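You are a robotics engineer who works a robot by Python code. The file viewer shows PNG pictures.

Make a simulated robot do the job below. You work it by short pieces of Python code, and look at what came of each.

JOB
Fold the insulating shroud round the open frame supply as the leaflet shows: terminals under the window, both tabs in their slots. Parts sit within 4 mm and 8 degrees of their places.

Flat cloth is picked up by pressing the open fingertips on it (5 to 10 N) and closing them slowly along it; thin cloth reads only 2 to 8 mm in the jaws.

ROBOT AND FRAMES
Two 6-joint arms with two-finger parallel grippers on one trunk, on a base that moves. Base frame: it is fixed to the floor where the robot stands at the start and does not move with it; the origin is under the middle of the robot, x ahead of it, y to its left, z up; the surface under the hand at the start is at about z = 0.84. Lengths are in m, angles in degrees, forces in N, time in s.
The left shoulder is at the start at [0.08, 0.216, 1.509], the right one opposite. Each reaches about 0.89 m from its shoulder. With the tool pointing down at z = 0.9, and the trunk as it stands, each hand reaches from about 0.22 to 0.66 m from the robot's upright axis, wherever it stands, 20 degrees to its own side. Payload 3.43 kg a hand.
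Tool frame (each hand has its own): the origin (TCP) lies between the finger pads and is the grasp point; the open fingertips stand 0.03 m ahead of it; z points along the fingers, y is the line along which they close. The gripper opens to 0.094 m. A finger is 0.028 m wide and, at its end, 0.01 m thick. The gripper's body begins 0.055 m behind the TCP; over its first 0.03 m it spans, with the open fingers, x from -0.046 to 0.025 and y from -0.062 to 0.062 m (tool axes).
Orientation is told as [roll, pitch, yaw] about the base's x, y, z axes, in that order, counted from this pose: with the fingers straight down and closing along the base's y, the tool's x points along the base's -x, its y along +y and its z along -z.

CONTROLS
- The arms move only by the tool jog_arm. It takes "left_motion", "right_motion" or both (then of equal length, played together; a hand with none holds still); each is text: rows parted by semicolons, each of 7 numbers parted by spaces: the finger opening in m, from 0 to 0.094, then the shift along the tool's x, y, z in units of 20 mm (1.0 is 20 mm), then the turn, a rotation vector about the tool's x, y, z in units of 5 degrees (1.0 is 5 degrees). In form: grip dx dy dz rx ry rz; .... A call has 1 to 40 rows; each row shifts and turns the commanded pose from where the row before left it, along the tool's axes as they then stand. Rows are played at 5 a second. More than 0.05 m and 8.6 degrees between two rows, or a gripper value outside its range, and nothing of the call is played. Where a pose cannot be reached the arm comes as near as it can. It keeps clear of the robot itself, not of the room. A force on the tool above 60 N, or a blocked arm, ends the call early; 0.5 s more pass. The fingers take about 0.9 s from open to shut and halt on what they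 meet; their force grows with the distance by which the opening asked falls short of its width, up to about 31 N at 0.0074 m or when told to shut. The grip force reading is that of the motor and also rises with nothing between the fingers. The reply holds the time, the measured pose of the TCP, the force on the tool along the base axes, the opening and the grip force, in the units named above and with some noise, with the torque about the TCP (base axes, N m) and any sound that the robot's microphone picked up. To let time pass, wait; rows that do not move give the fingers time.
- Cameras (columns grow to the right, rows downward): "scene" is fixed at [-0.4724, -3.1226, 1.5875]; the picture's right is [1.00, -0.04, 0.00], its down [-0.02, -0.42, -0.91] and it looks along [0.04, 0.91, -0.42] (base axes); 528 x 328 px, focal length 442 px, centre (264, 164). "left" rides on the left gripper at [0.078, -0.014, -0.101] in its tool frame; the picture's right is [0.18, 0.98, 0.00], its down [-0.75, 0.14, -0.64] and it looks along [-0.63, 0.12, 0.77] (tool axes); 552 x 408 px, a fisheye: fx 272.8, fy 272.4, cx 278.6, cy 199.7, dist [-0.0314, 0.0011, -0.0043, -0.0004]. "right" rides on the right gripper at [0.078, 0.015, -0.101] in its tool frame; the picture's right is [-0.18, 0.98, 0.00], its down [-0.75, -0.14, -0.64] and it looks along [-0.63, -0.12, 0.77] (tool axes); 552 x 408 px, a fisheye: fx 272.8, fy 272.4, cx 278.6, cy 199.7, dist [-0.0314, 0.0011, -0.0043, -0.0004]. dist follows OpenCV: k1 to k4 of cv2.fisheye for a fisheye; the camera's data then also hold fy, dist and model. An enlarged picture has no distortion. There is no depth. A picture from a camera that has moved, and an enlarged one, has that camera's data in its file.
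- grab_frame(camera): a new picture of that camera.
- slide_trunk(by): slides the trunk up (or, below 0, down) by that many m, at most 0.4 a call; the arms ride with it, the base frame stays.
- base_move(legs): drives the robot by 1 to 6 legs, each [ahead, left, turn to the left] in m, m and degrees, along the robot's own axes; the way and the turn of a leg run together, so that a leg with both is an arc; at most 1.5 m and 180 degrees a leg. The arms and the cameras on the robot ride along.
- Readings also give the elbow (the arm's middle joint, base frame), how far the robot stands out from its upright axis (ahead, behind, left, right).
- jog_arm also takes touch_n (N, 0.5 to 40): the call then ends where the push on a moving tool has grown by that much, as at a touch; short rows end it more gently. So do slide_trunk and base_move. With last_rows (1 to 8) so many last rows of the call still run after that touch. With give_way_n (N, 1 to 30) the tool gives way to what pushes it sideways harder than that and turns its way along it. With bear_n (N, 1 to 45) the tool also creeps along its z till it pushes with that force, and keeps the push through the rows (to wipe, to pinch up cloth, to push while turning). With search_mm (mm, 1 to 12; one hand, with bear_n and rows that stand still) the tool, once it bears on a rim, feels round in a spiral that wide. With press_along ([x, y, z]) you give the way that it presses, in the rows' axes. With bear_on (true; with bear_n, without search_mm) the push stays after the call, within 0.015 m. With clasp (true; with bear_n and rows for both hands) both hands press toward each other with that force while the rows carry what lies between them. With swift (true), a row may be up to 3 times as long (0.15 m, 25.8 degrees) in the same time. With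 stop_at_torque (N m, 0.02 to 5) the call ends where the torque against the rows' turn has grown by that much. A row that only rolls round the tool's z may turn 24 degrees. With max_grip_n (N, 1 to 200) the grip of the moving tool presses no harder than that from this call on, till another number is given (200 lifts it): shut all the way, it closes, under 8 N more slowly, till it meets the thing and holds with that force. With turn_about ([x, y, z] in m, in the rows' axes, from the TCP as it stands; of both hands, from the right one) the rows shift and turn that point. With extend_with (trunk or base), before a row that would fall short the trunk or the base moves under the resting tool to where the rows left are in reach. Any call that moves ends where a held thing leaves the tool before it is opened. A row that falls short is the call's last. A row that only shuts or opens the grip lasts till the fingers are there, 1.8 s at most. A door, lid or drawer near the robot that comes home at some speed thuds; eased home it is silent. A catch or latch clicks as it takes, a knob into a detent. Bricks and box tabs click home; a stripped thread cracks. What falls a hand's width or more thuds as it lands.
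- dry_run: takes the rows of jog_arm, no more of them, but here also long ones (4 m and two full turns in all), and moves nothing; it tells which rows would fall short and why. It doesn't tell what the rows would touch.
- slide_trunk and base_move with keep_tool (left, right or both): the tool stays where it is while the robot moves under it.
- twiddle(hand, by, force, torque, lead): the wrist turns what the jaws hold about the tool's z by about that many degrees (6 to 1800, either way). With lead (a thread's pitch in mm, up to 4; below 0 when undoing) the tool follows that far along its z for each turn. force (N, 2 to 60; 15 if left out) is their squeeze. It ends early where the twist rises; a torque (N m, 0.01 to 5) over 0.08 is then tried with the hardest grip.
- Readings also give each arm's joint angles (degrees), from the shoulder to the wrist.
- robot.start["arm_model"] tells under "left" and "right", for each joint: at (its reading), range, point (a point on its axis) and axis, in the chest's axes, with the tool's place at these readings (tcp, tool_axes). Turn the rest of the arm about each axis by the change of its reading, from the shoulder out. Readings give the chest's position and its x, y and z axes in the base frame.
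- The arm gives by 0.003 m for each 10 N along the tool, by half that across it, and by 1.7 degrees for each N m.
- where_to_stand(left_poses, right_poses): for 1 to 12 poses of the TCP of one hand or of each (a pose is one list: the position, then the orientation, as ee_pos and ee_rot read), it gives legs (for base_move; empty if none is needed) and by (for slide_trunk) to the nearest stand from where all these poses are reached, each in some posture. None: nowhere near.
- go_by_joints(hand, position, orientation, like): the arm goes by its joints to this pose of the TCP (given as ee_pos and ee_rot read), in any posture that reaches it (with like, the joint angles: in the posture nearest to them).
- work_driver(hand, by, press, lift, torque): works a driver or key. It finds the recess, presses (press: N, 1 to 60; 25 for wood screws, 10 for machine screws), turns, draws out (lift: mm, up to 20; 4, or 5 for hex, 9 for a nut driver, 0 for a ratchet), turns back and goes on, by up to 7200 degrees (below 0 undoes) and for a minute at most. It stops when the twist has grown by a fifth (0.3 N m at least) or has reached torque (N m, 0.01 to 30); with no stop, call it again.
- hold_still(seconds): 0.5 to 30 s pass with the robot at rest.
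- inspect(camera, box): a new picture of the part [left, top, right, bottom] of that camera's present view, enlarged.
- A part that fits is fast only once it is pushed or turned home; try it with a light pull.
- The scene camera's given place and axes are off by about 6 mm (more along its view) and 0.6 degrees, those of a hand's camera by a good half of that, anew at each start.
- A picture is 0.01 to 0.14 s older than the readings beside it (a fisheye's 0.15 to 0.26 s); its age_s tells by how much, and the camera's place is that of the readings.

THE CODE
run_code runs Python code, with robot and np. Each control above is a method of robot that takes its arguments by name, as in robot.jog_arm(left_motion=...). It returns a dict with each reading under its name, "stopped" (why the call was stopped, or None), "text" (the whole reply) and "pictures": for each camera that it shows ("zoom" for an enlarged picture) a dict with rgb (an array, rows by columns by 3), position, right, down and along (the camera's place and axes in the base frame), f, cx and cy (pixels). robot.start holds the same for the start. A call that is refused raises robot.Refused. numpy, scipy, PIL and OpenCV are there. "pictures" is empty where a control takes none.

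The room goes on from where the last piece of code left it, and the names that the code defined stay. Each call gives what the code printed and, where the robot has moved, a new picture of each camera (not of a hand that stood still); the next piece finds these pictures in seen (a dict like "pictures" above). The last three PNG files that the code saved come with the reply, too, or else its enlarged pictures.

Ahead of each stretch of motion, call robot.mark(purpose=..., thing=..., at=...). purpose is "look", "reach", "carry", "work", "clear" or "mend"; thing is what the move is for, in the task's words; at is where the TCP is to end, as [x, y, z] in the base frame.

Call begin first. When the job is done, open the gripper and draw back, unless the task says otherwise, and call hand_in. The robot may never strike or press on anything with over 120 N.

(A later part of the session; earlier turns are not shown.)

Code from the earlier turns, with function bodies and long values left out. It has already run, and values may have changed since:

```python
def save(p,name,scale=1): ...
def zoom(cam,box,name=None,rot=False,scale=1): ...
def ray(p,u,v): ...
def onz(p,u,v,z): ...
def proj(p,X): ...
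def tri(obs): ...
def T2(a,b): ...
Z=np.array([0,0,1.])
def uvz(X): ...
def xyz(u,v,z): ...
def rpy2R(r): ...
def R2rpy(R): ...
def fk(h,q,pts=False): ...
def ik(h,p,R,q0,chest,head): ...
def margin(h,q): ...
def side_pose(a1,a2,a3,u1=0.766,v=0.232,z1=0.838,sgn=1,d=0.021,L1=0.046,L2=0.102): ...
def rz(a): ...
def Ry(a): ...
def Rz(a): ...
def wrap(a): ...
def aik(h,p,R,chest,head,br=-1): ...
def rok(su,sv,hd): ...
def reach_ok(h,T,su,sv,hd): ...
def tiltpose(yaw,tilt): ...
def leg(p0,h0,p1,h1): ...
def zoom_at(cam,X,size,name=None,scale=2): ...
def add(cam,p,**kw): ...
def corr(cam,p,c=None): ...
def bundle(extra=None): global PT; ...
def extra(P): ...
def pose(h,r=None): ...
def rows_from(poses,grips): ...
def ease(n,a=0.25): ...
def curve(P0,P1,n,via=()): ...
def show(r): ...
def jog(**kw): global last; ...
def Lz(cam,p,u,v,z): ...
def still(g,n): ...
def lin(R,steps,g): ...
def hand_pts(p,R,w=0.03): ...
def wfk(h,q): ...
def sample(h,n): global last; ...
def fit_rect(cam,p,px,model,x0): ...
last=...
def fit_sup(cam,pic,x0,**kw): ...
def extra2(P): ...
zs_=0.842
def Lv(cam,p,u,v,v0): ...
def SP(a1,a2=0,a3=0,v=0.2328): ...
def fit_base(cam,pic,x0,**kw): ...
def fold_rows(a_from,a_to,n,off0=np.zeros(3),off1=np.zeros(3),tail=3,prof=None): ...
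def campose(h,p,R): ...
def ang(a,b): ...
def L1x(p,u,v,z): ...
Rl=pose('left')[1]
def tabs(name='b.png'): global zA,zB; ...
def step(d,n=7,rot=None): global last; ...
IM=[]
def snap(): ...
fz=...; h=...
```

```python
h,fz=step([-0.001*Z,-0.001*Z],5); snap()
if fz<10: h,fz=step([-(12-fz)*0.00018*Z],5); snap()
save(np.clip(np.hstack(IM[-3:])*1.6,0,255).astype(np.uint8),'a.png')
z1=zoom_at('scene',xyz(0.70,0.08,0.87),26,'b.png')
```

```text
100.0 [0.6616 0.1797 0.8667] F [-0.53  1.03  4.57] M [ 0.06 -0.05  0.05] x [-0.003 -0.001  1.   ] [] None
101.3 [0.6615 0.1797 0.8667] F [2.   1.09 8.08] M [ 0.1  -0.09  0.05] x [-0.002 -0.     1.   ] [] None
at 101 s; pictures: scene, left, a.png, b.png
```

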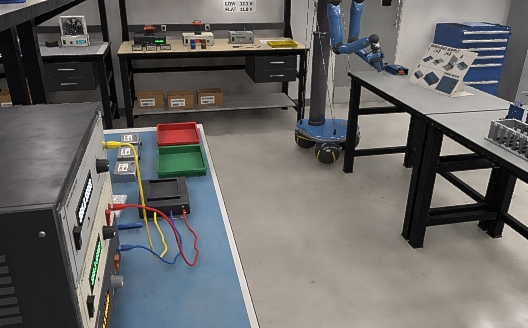

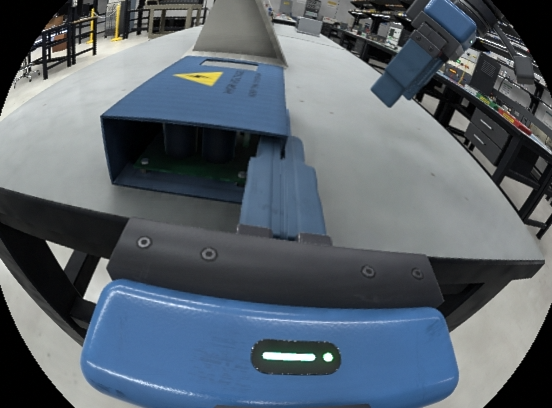

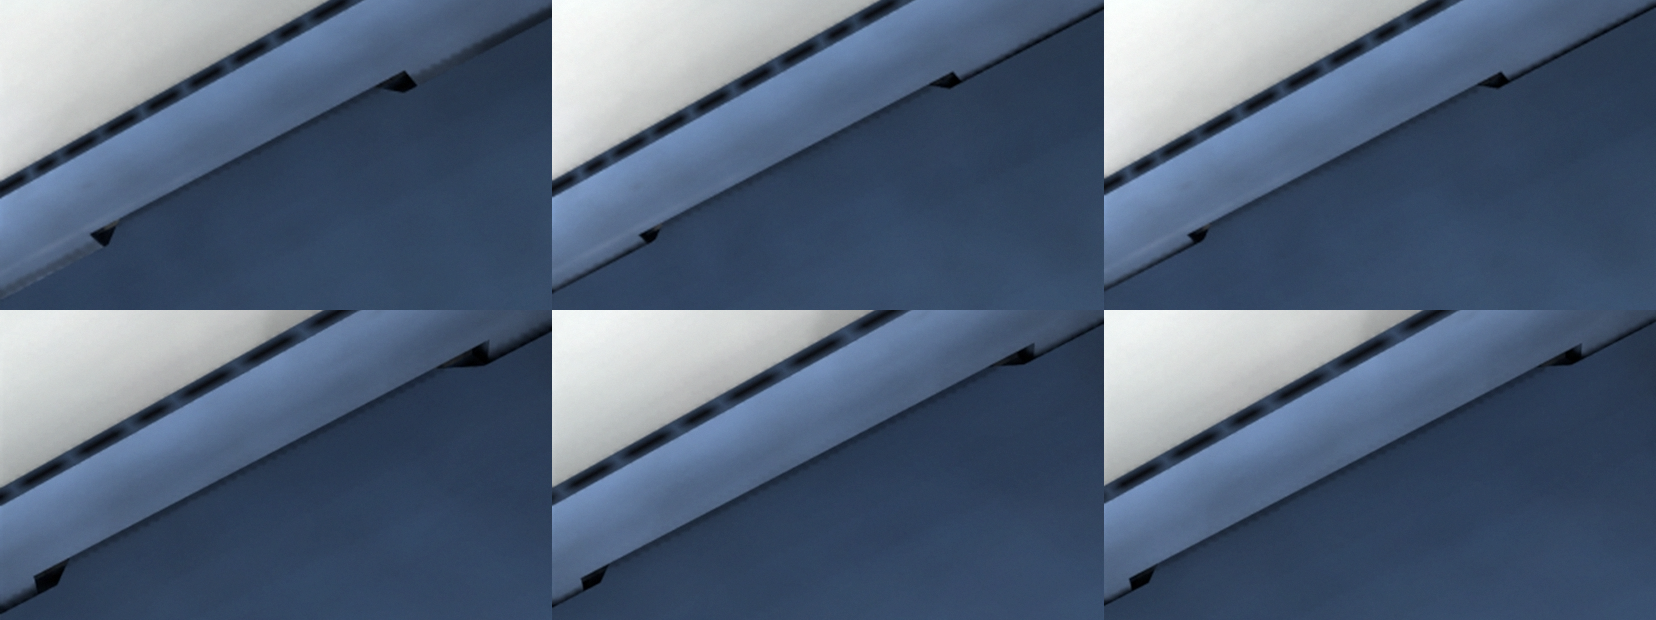

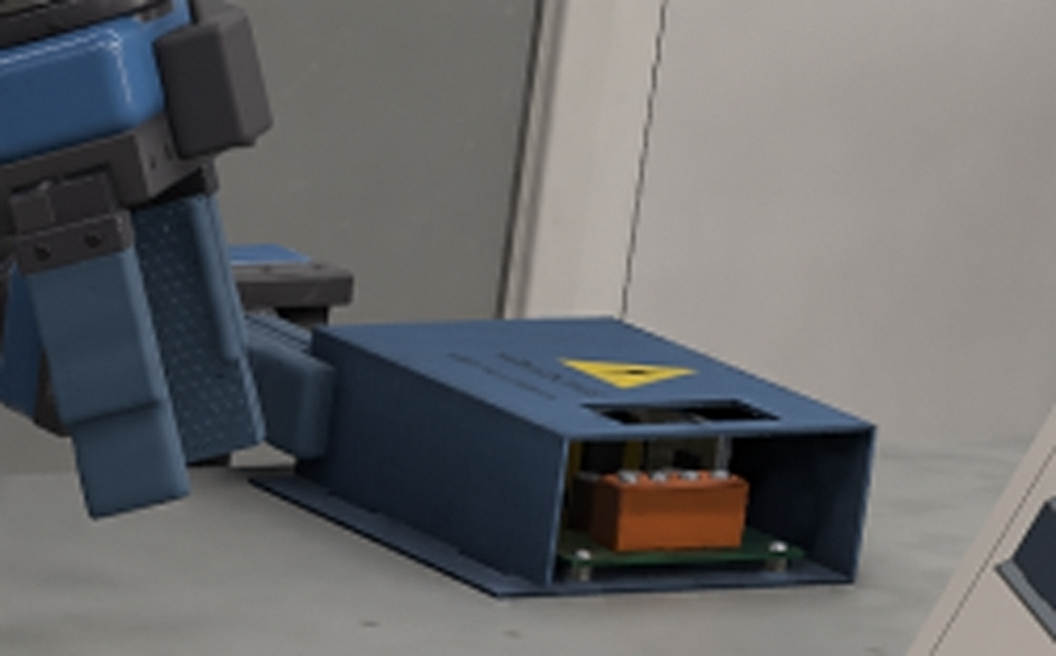

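```python
IM=[]
h,fz=step([0.0012*Z,0.0012*Z,0.001*Z],7); snap()
for i in range(3):
    if fz<-0.8: break
    h,fz=step([0.0006*Z],7); snap()
save(np.clip(np.hstack(IM[-4:])*1.6,0,255).astype(np.uint8),'a.png')
```

```text
103.4 [0.6614 0.1802 0.8657] F [ 0.06  0.07 -0.79] M [-0.04  0.09  0.08] x [ 0.002 -0.     1.   ] [] None
105.1 [0.6615 0.1802 0.8658] F [ 0.23  0.23 -0.26] M [-0.03  0.08  0.04] x [ 0.003 -0.     1.   ] [] None
106.8 [0.6619 0.179  0.8685] F [ 0.04  0.67 -1.1 ] M [0.02 0.09 0.03] x [ 0.004 -0.003  1.   ] [] None
at 107 s; pictures: scene, left, a.png
```

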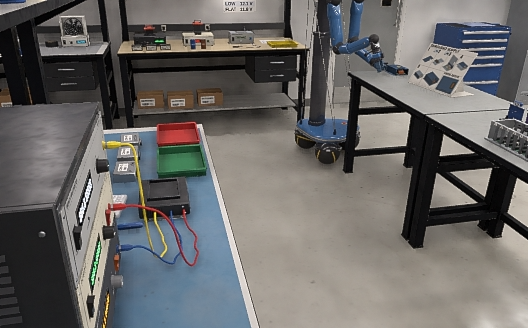

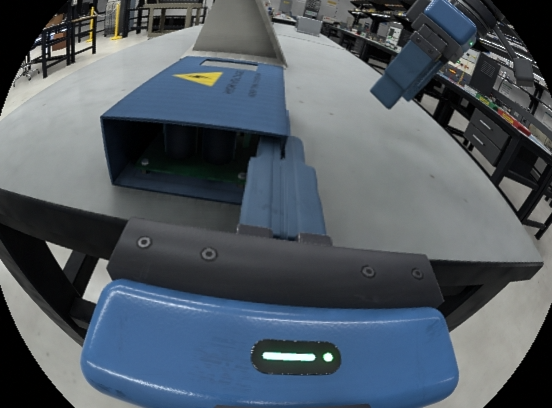

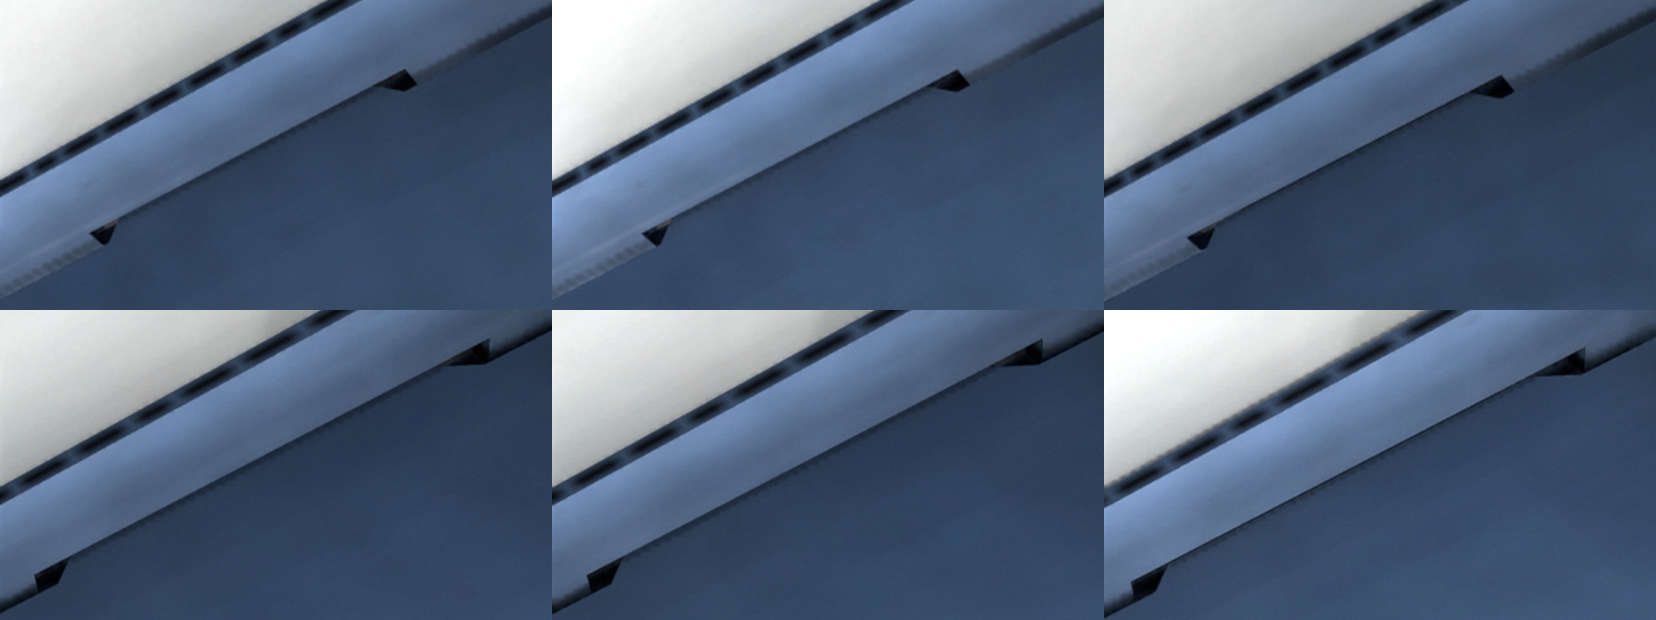

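```python
IM=[]
h,fz=step([-0.0012*Z,-0.0012*Z],4); snap()
robot.mark(purpose='clear',thing='insulating shroud',at=xyz(0.662,0.25,0.90).round(3).tolist())
jog(left_motion=still(0.007,7)); snap()
save(np.clip(np.hstack(IM[-4:])*1.6,0,255).astype(np.uint8),'a.png')
z1=zoom_at('scene',xyz(0.70,0.08,0.87),26,'b.png')
z3=zoom('left',[190,110,370,240],'c.png',scale=2)
```

```text
108.1 [0.6611 0.1793 0.8661] F [-0.68 -1.51  1.5 ] M [-0.09  0.04  0.02] x [ 0.003 -0.001  1.   ] [] None
t 109.9 stopped None chest z 1.3578
left uvz [0.6626 0.1806 0.8643] rot [69.0, 89.9, 169.1] F(uvz) [0.24 0.77 0.1 ] M [ 0.02  -0.004 -0.04 ] w 0.0079 g 0.0 q [-25.9, -8.9, 0.0, 81.8, -42.8, 22.8, -139.4]
right uvz [ 0.523  -0.0031  0.9116] rot [-0.5, -20.2, -29.8] F(uvz) [-0.51  1.11  0.9 ] M [-0.003  0.041  0.   ] w 0.078 g 0.0 q [8.7, 6.3, 0.0, 108.8, 5.5, -95.7, -15.9]
  > left_mean force: [0.0, -0.4, 0.62]
  > right_mean force: [0.06, -0.26, 0.07]
  > left joints allow a turn about the tool's z of: [30.0, -310.0]
at 110 s; pictures: scene, left, a.png, b.png, c.png
```

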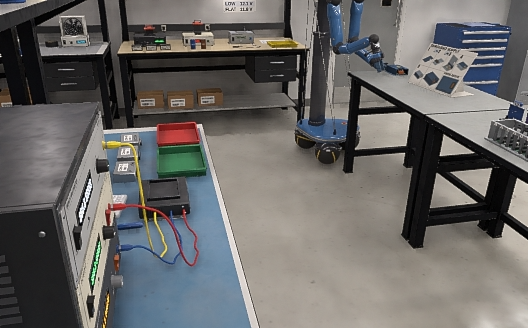

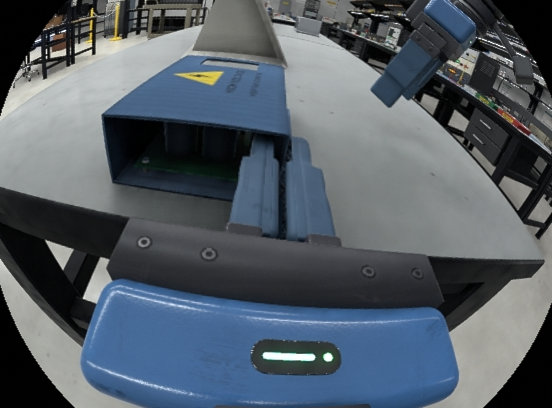

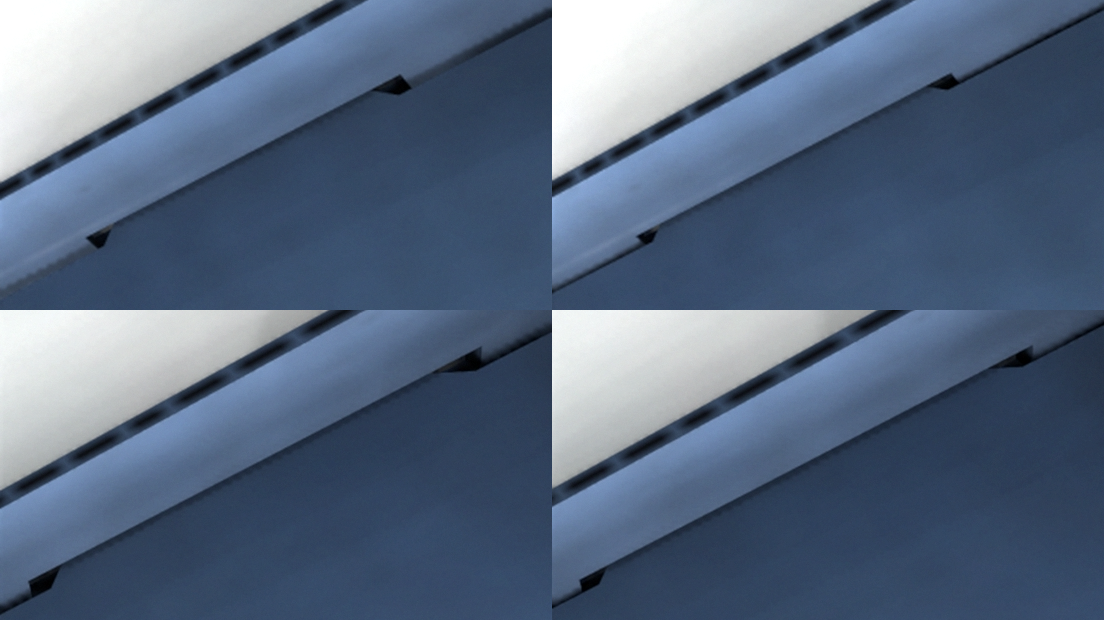

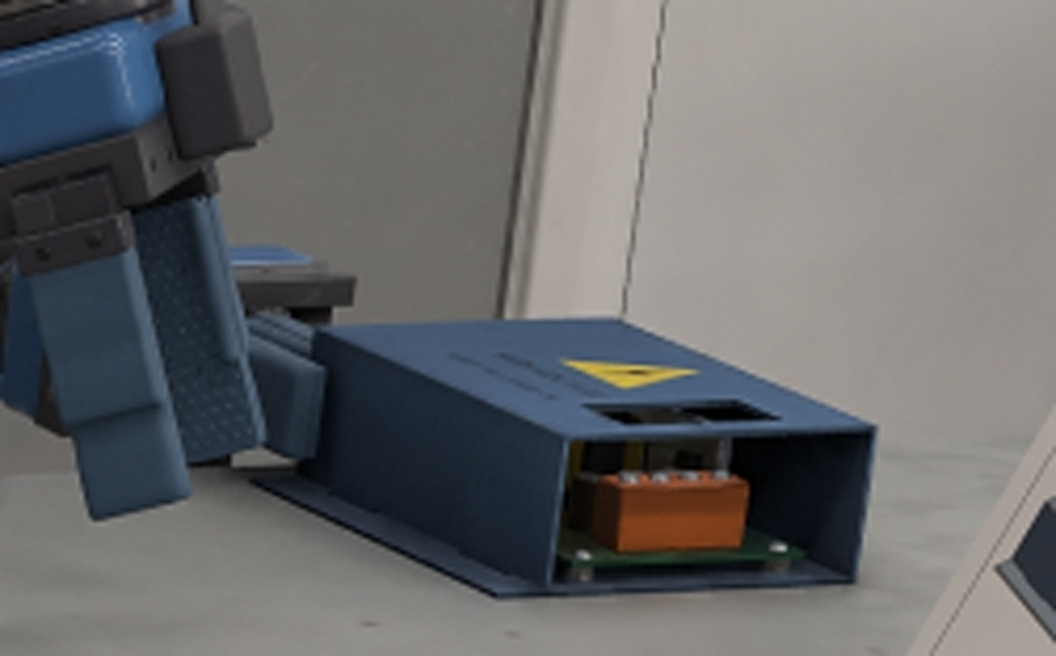

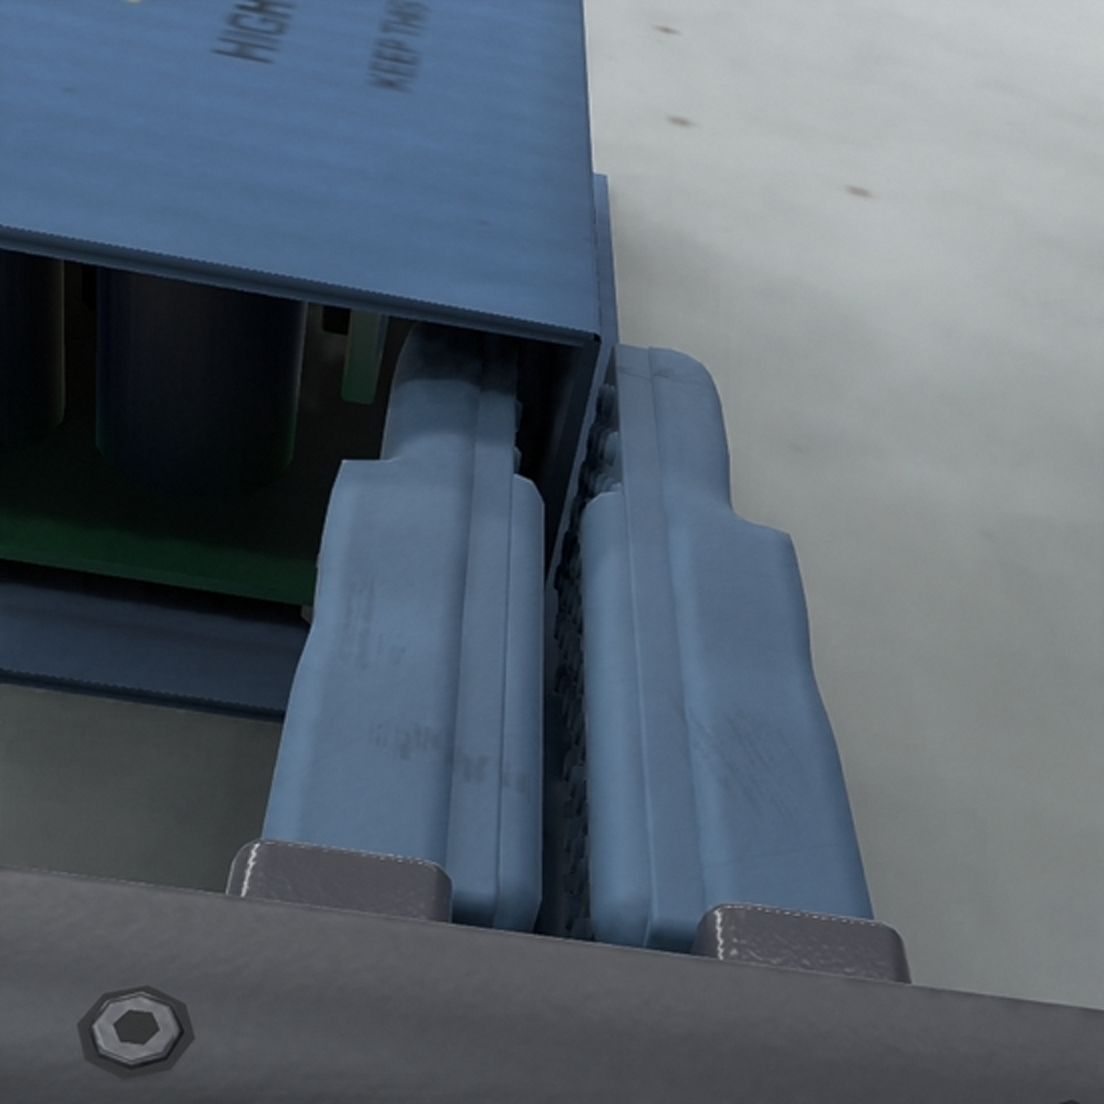

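```python
pL,RL=pose('left')
dv=[0.002,0.004,0.006,0.008,0.010,0.012,0.015,0.016,0.014,0.009,0.004,0,0,0]; dz=[0.0008,0.0006,0,0,0,0,0,0,0,0,0,0,0,0]; du=[0]*5+[0.002,0.005,0.008,0.008,0.005,0.002,0,0,0]
P=[(pL,RL)]
for a,b,c in zip(du,dv,dz): P.append((P[-1][0]+xyz(a,b,c),RL))
m=rows_from(P,[0.007]*6+[0.094]*8); dr=robot.dry_run(left_motion=m)['text']; print(dr)
if dr.startswith('every'):
    robot.mark(purpose='clear',thing='insulating shroud',at=P[-1][0].round(3).tolist())
    jog(left_motion=m); tabs('a.png')
    z1=zoom_at('scene',xyz(0.70,0.08,0.87),26,'b.png')
    z3=zoom_at('left',xyz(0.706,0.17,0.864),150); save((255*(z3['rgb']/255.)**0.6).astype(np.uint8),'c.png',2)
```

```text
every row is in reach
t 112.8 stopped None chest z 1.3578
left uvz [0.6908 0.28   0.8656] rot [18.6, 89.7, 118.6] F(uvz) [ 0.2  -0.04 -0.2 ] M [-0.016  0.023  0.01 ] w 0.0941 g 0.1 q [-9.5, -21.0, 0.0, 91.7, -62.5, 36.4, -123.1]
right uvz [ 0.523  -0.0031  0.9116] rot [-0.5, -20.2, -29.8] F(uvz) [ 1.53  0.03 -0.1 ] M [-0.026  0.025  0.01 ] w 0.078 g 0.0 q [8.7, 6.3, 0.0, 108.8, 5.5, -95.7, -15.9]
  > left_mean force: [-0.02, 0.07, -0.1]
  > right_mean force: [0.06, 0.16, -0.26]
  > left joints allow a turn about the tool's z of: [50.0, -290.0]
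at 113 s; pictures: scene, left, a.png, b.png, c.png
```

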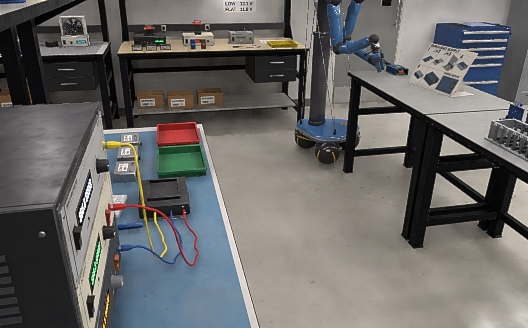

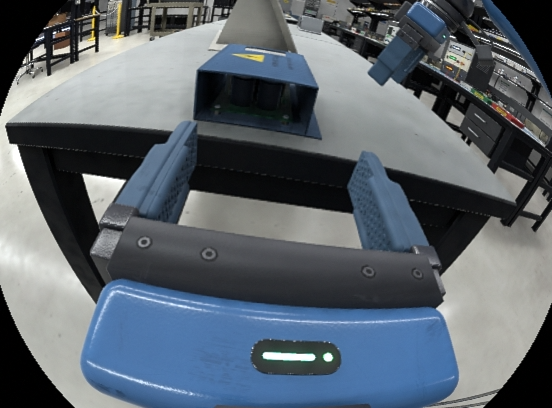

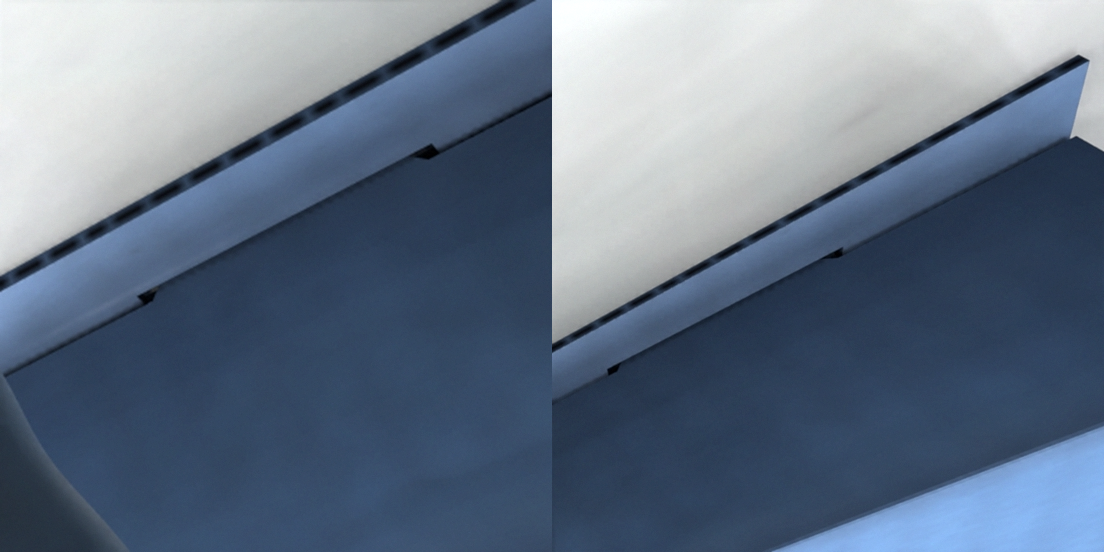

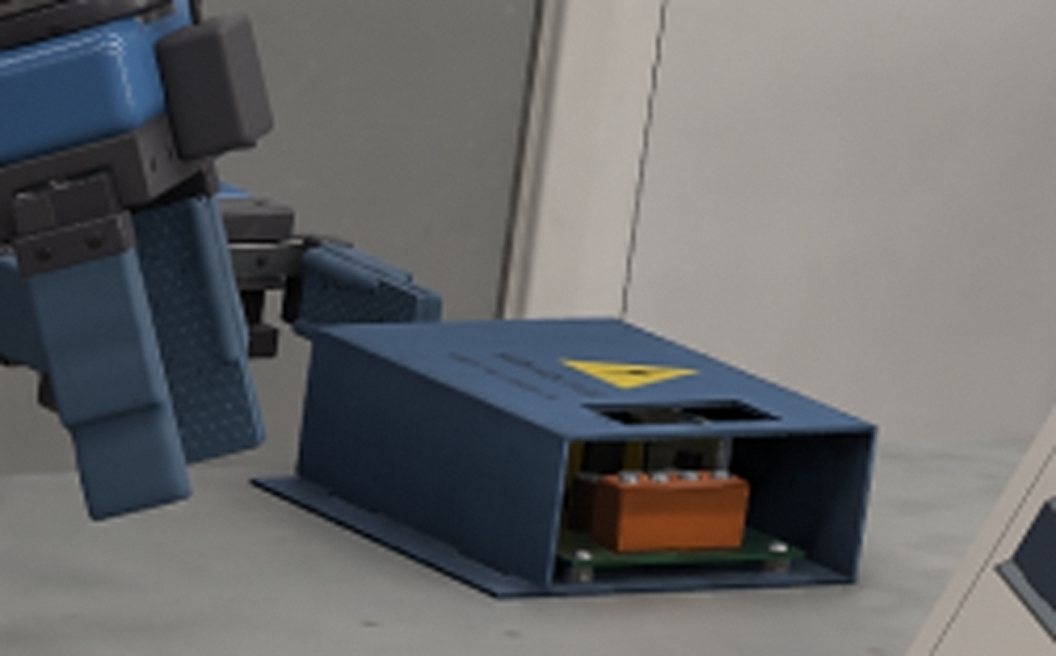

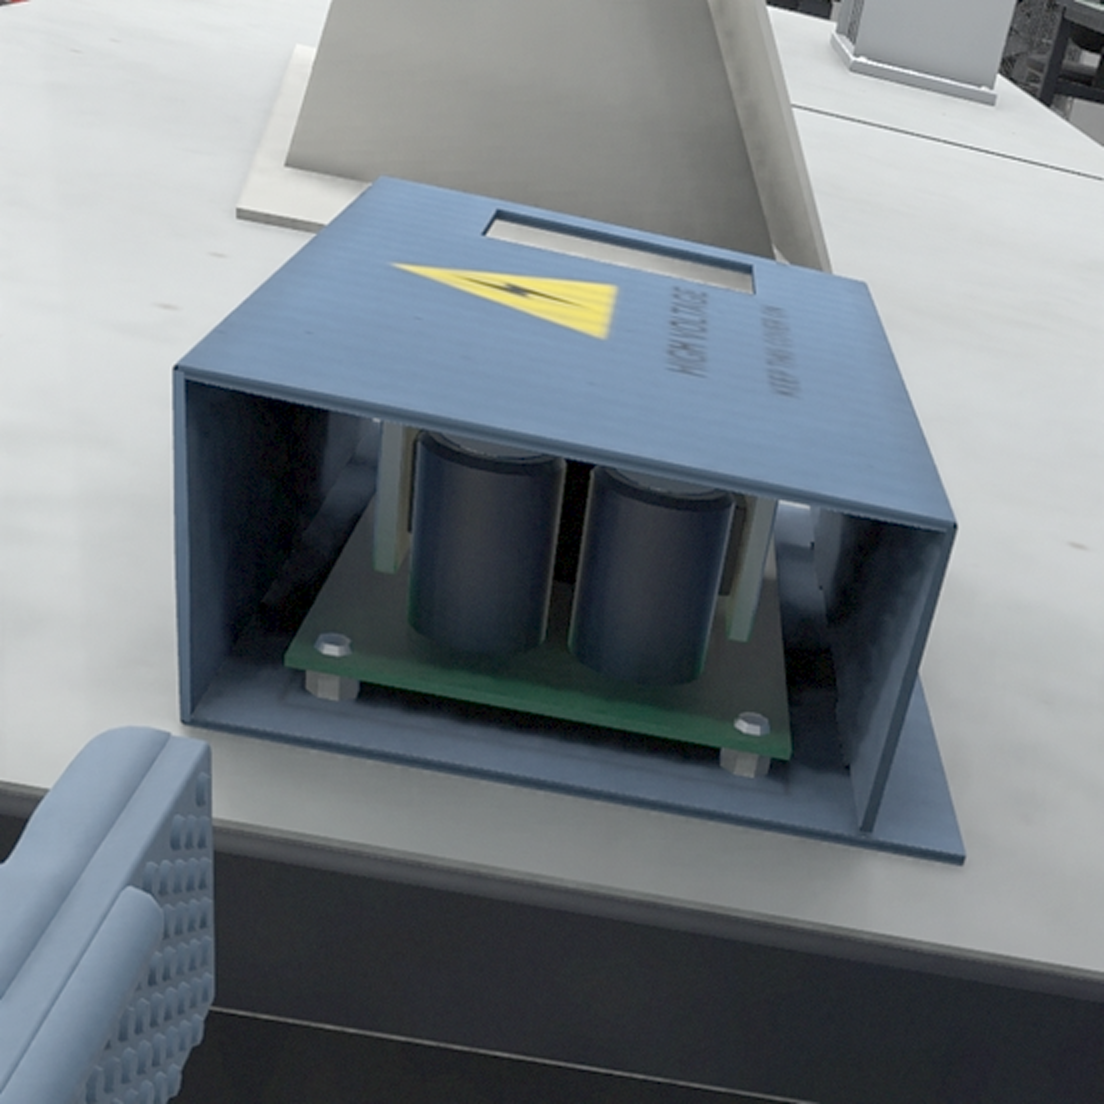

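```python
c1_=Lz('left',z3,966,857,zs_); ve=c1_[1]
pts=[Lv('left',z3,*q,ve) for q in [(965,861),(186,722),(179,371),(951,527),(866,831)]]; print(pts,[ang(a,b) for a,b in zip(pts[:-1],pts[1:])])
a=Lz('left',z3,284,657,zs_+0.0066); b=Lz('left',z3,792,749,zs_+0.0066); print('pcb end centre',(a+b)/2,'nominal',c1_+[0.0661,-0.01,0],'yaw',np.degrees(np.arctan2(a[1]-b[1],a[0]-b[0])),np.linalg.norm(a-b))
w=[Lz('left',z3,*q,0.888) for q in [(482,235),(497,209),(753,264),(754,295)]]; print('window centre',np.mean(w,axis=0),'terminals',(a+b)/2-[0,0.125,0])
last=robot.hold_still(seconds=3); print([l for l in last['text'].split('\n') if 'heard' in l]); tabs('a.png')
z5=zoom_at('left',xyz(0.706,0.17,0.864),150); save((255*(np.hstack([z3['rgb'],z5['rgb']])/255.)**0.6).astype(np.uint8),'b.png')
zoom('scene',[375,35,490,105],'c.png',scale=2);
```

```text
[array([0.6448, 0.1695, 0.8413]), array([0.7607, 0.1695, 0.8413]), array([0.7604, 0.1695, 0.8874]), array([0.6607, 0.1695, 0.8876]), array([0.6608, 0.1695, 0.8433])] [(-0.0, 0.1159), (90.3, 0.0462), (179.9, 0.0997), (-89.9, 0.0444)]
pcb end centre [0.7111 0.1578 0.8486] nominal [0.7109 0.1595 0.842 ] yaw 0.5619853571613628 0.07638148300510869
window centre [0.7111 0.03   0.888 ] terminals [0.7111 0.0328 0.8486]
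[]
at 116 s; pictures: scene, a.png, b.png, c.png
```

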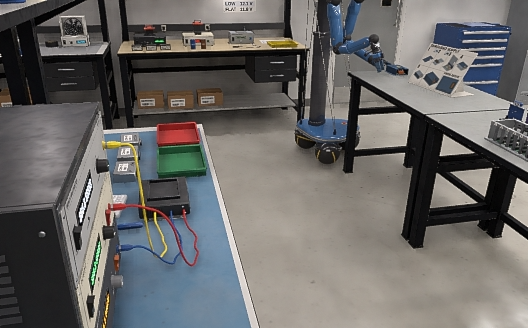

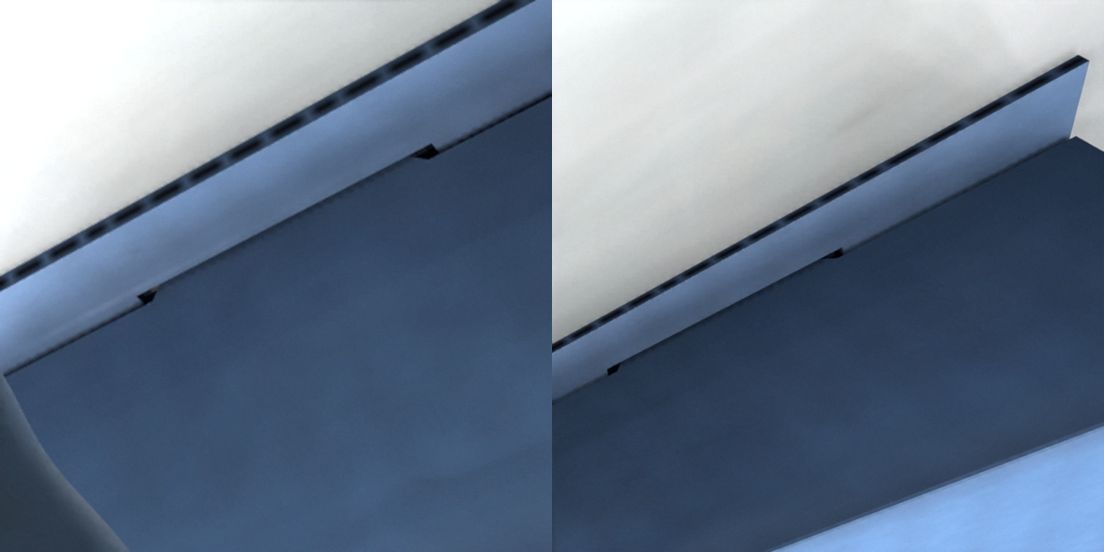

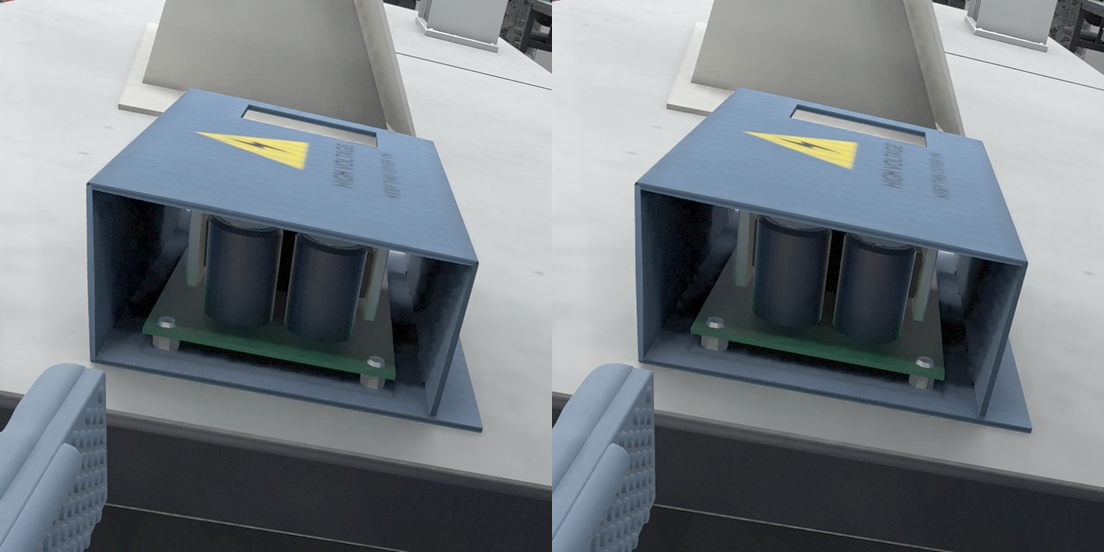

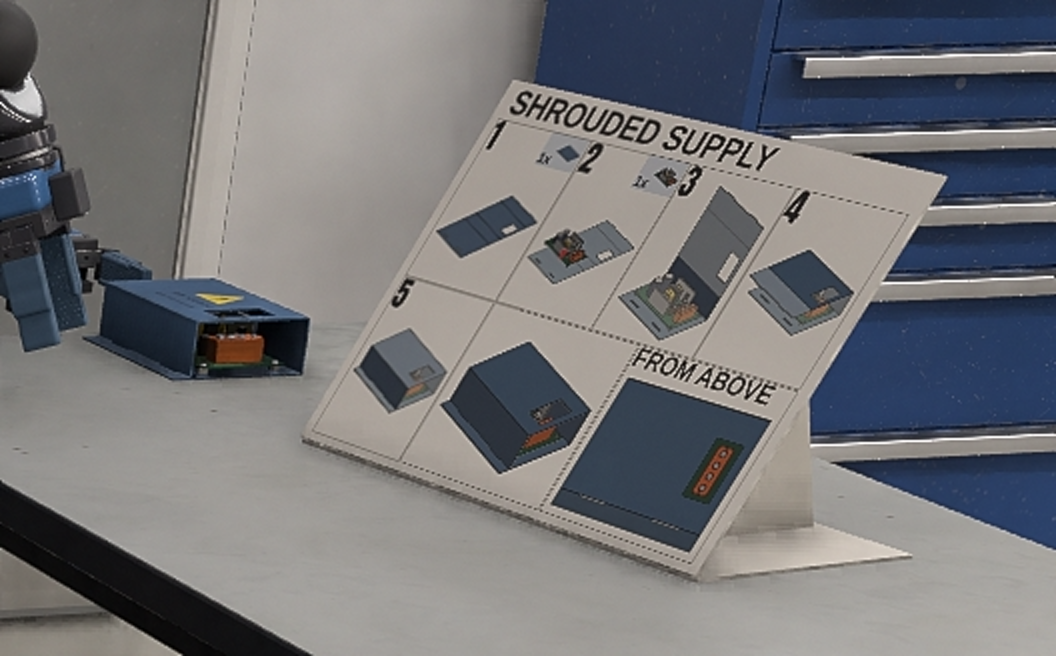

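Request:
hand_in()

```text
Handed in.
```

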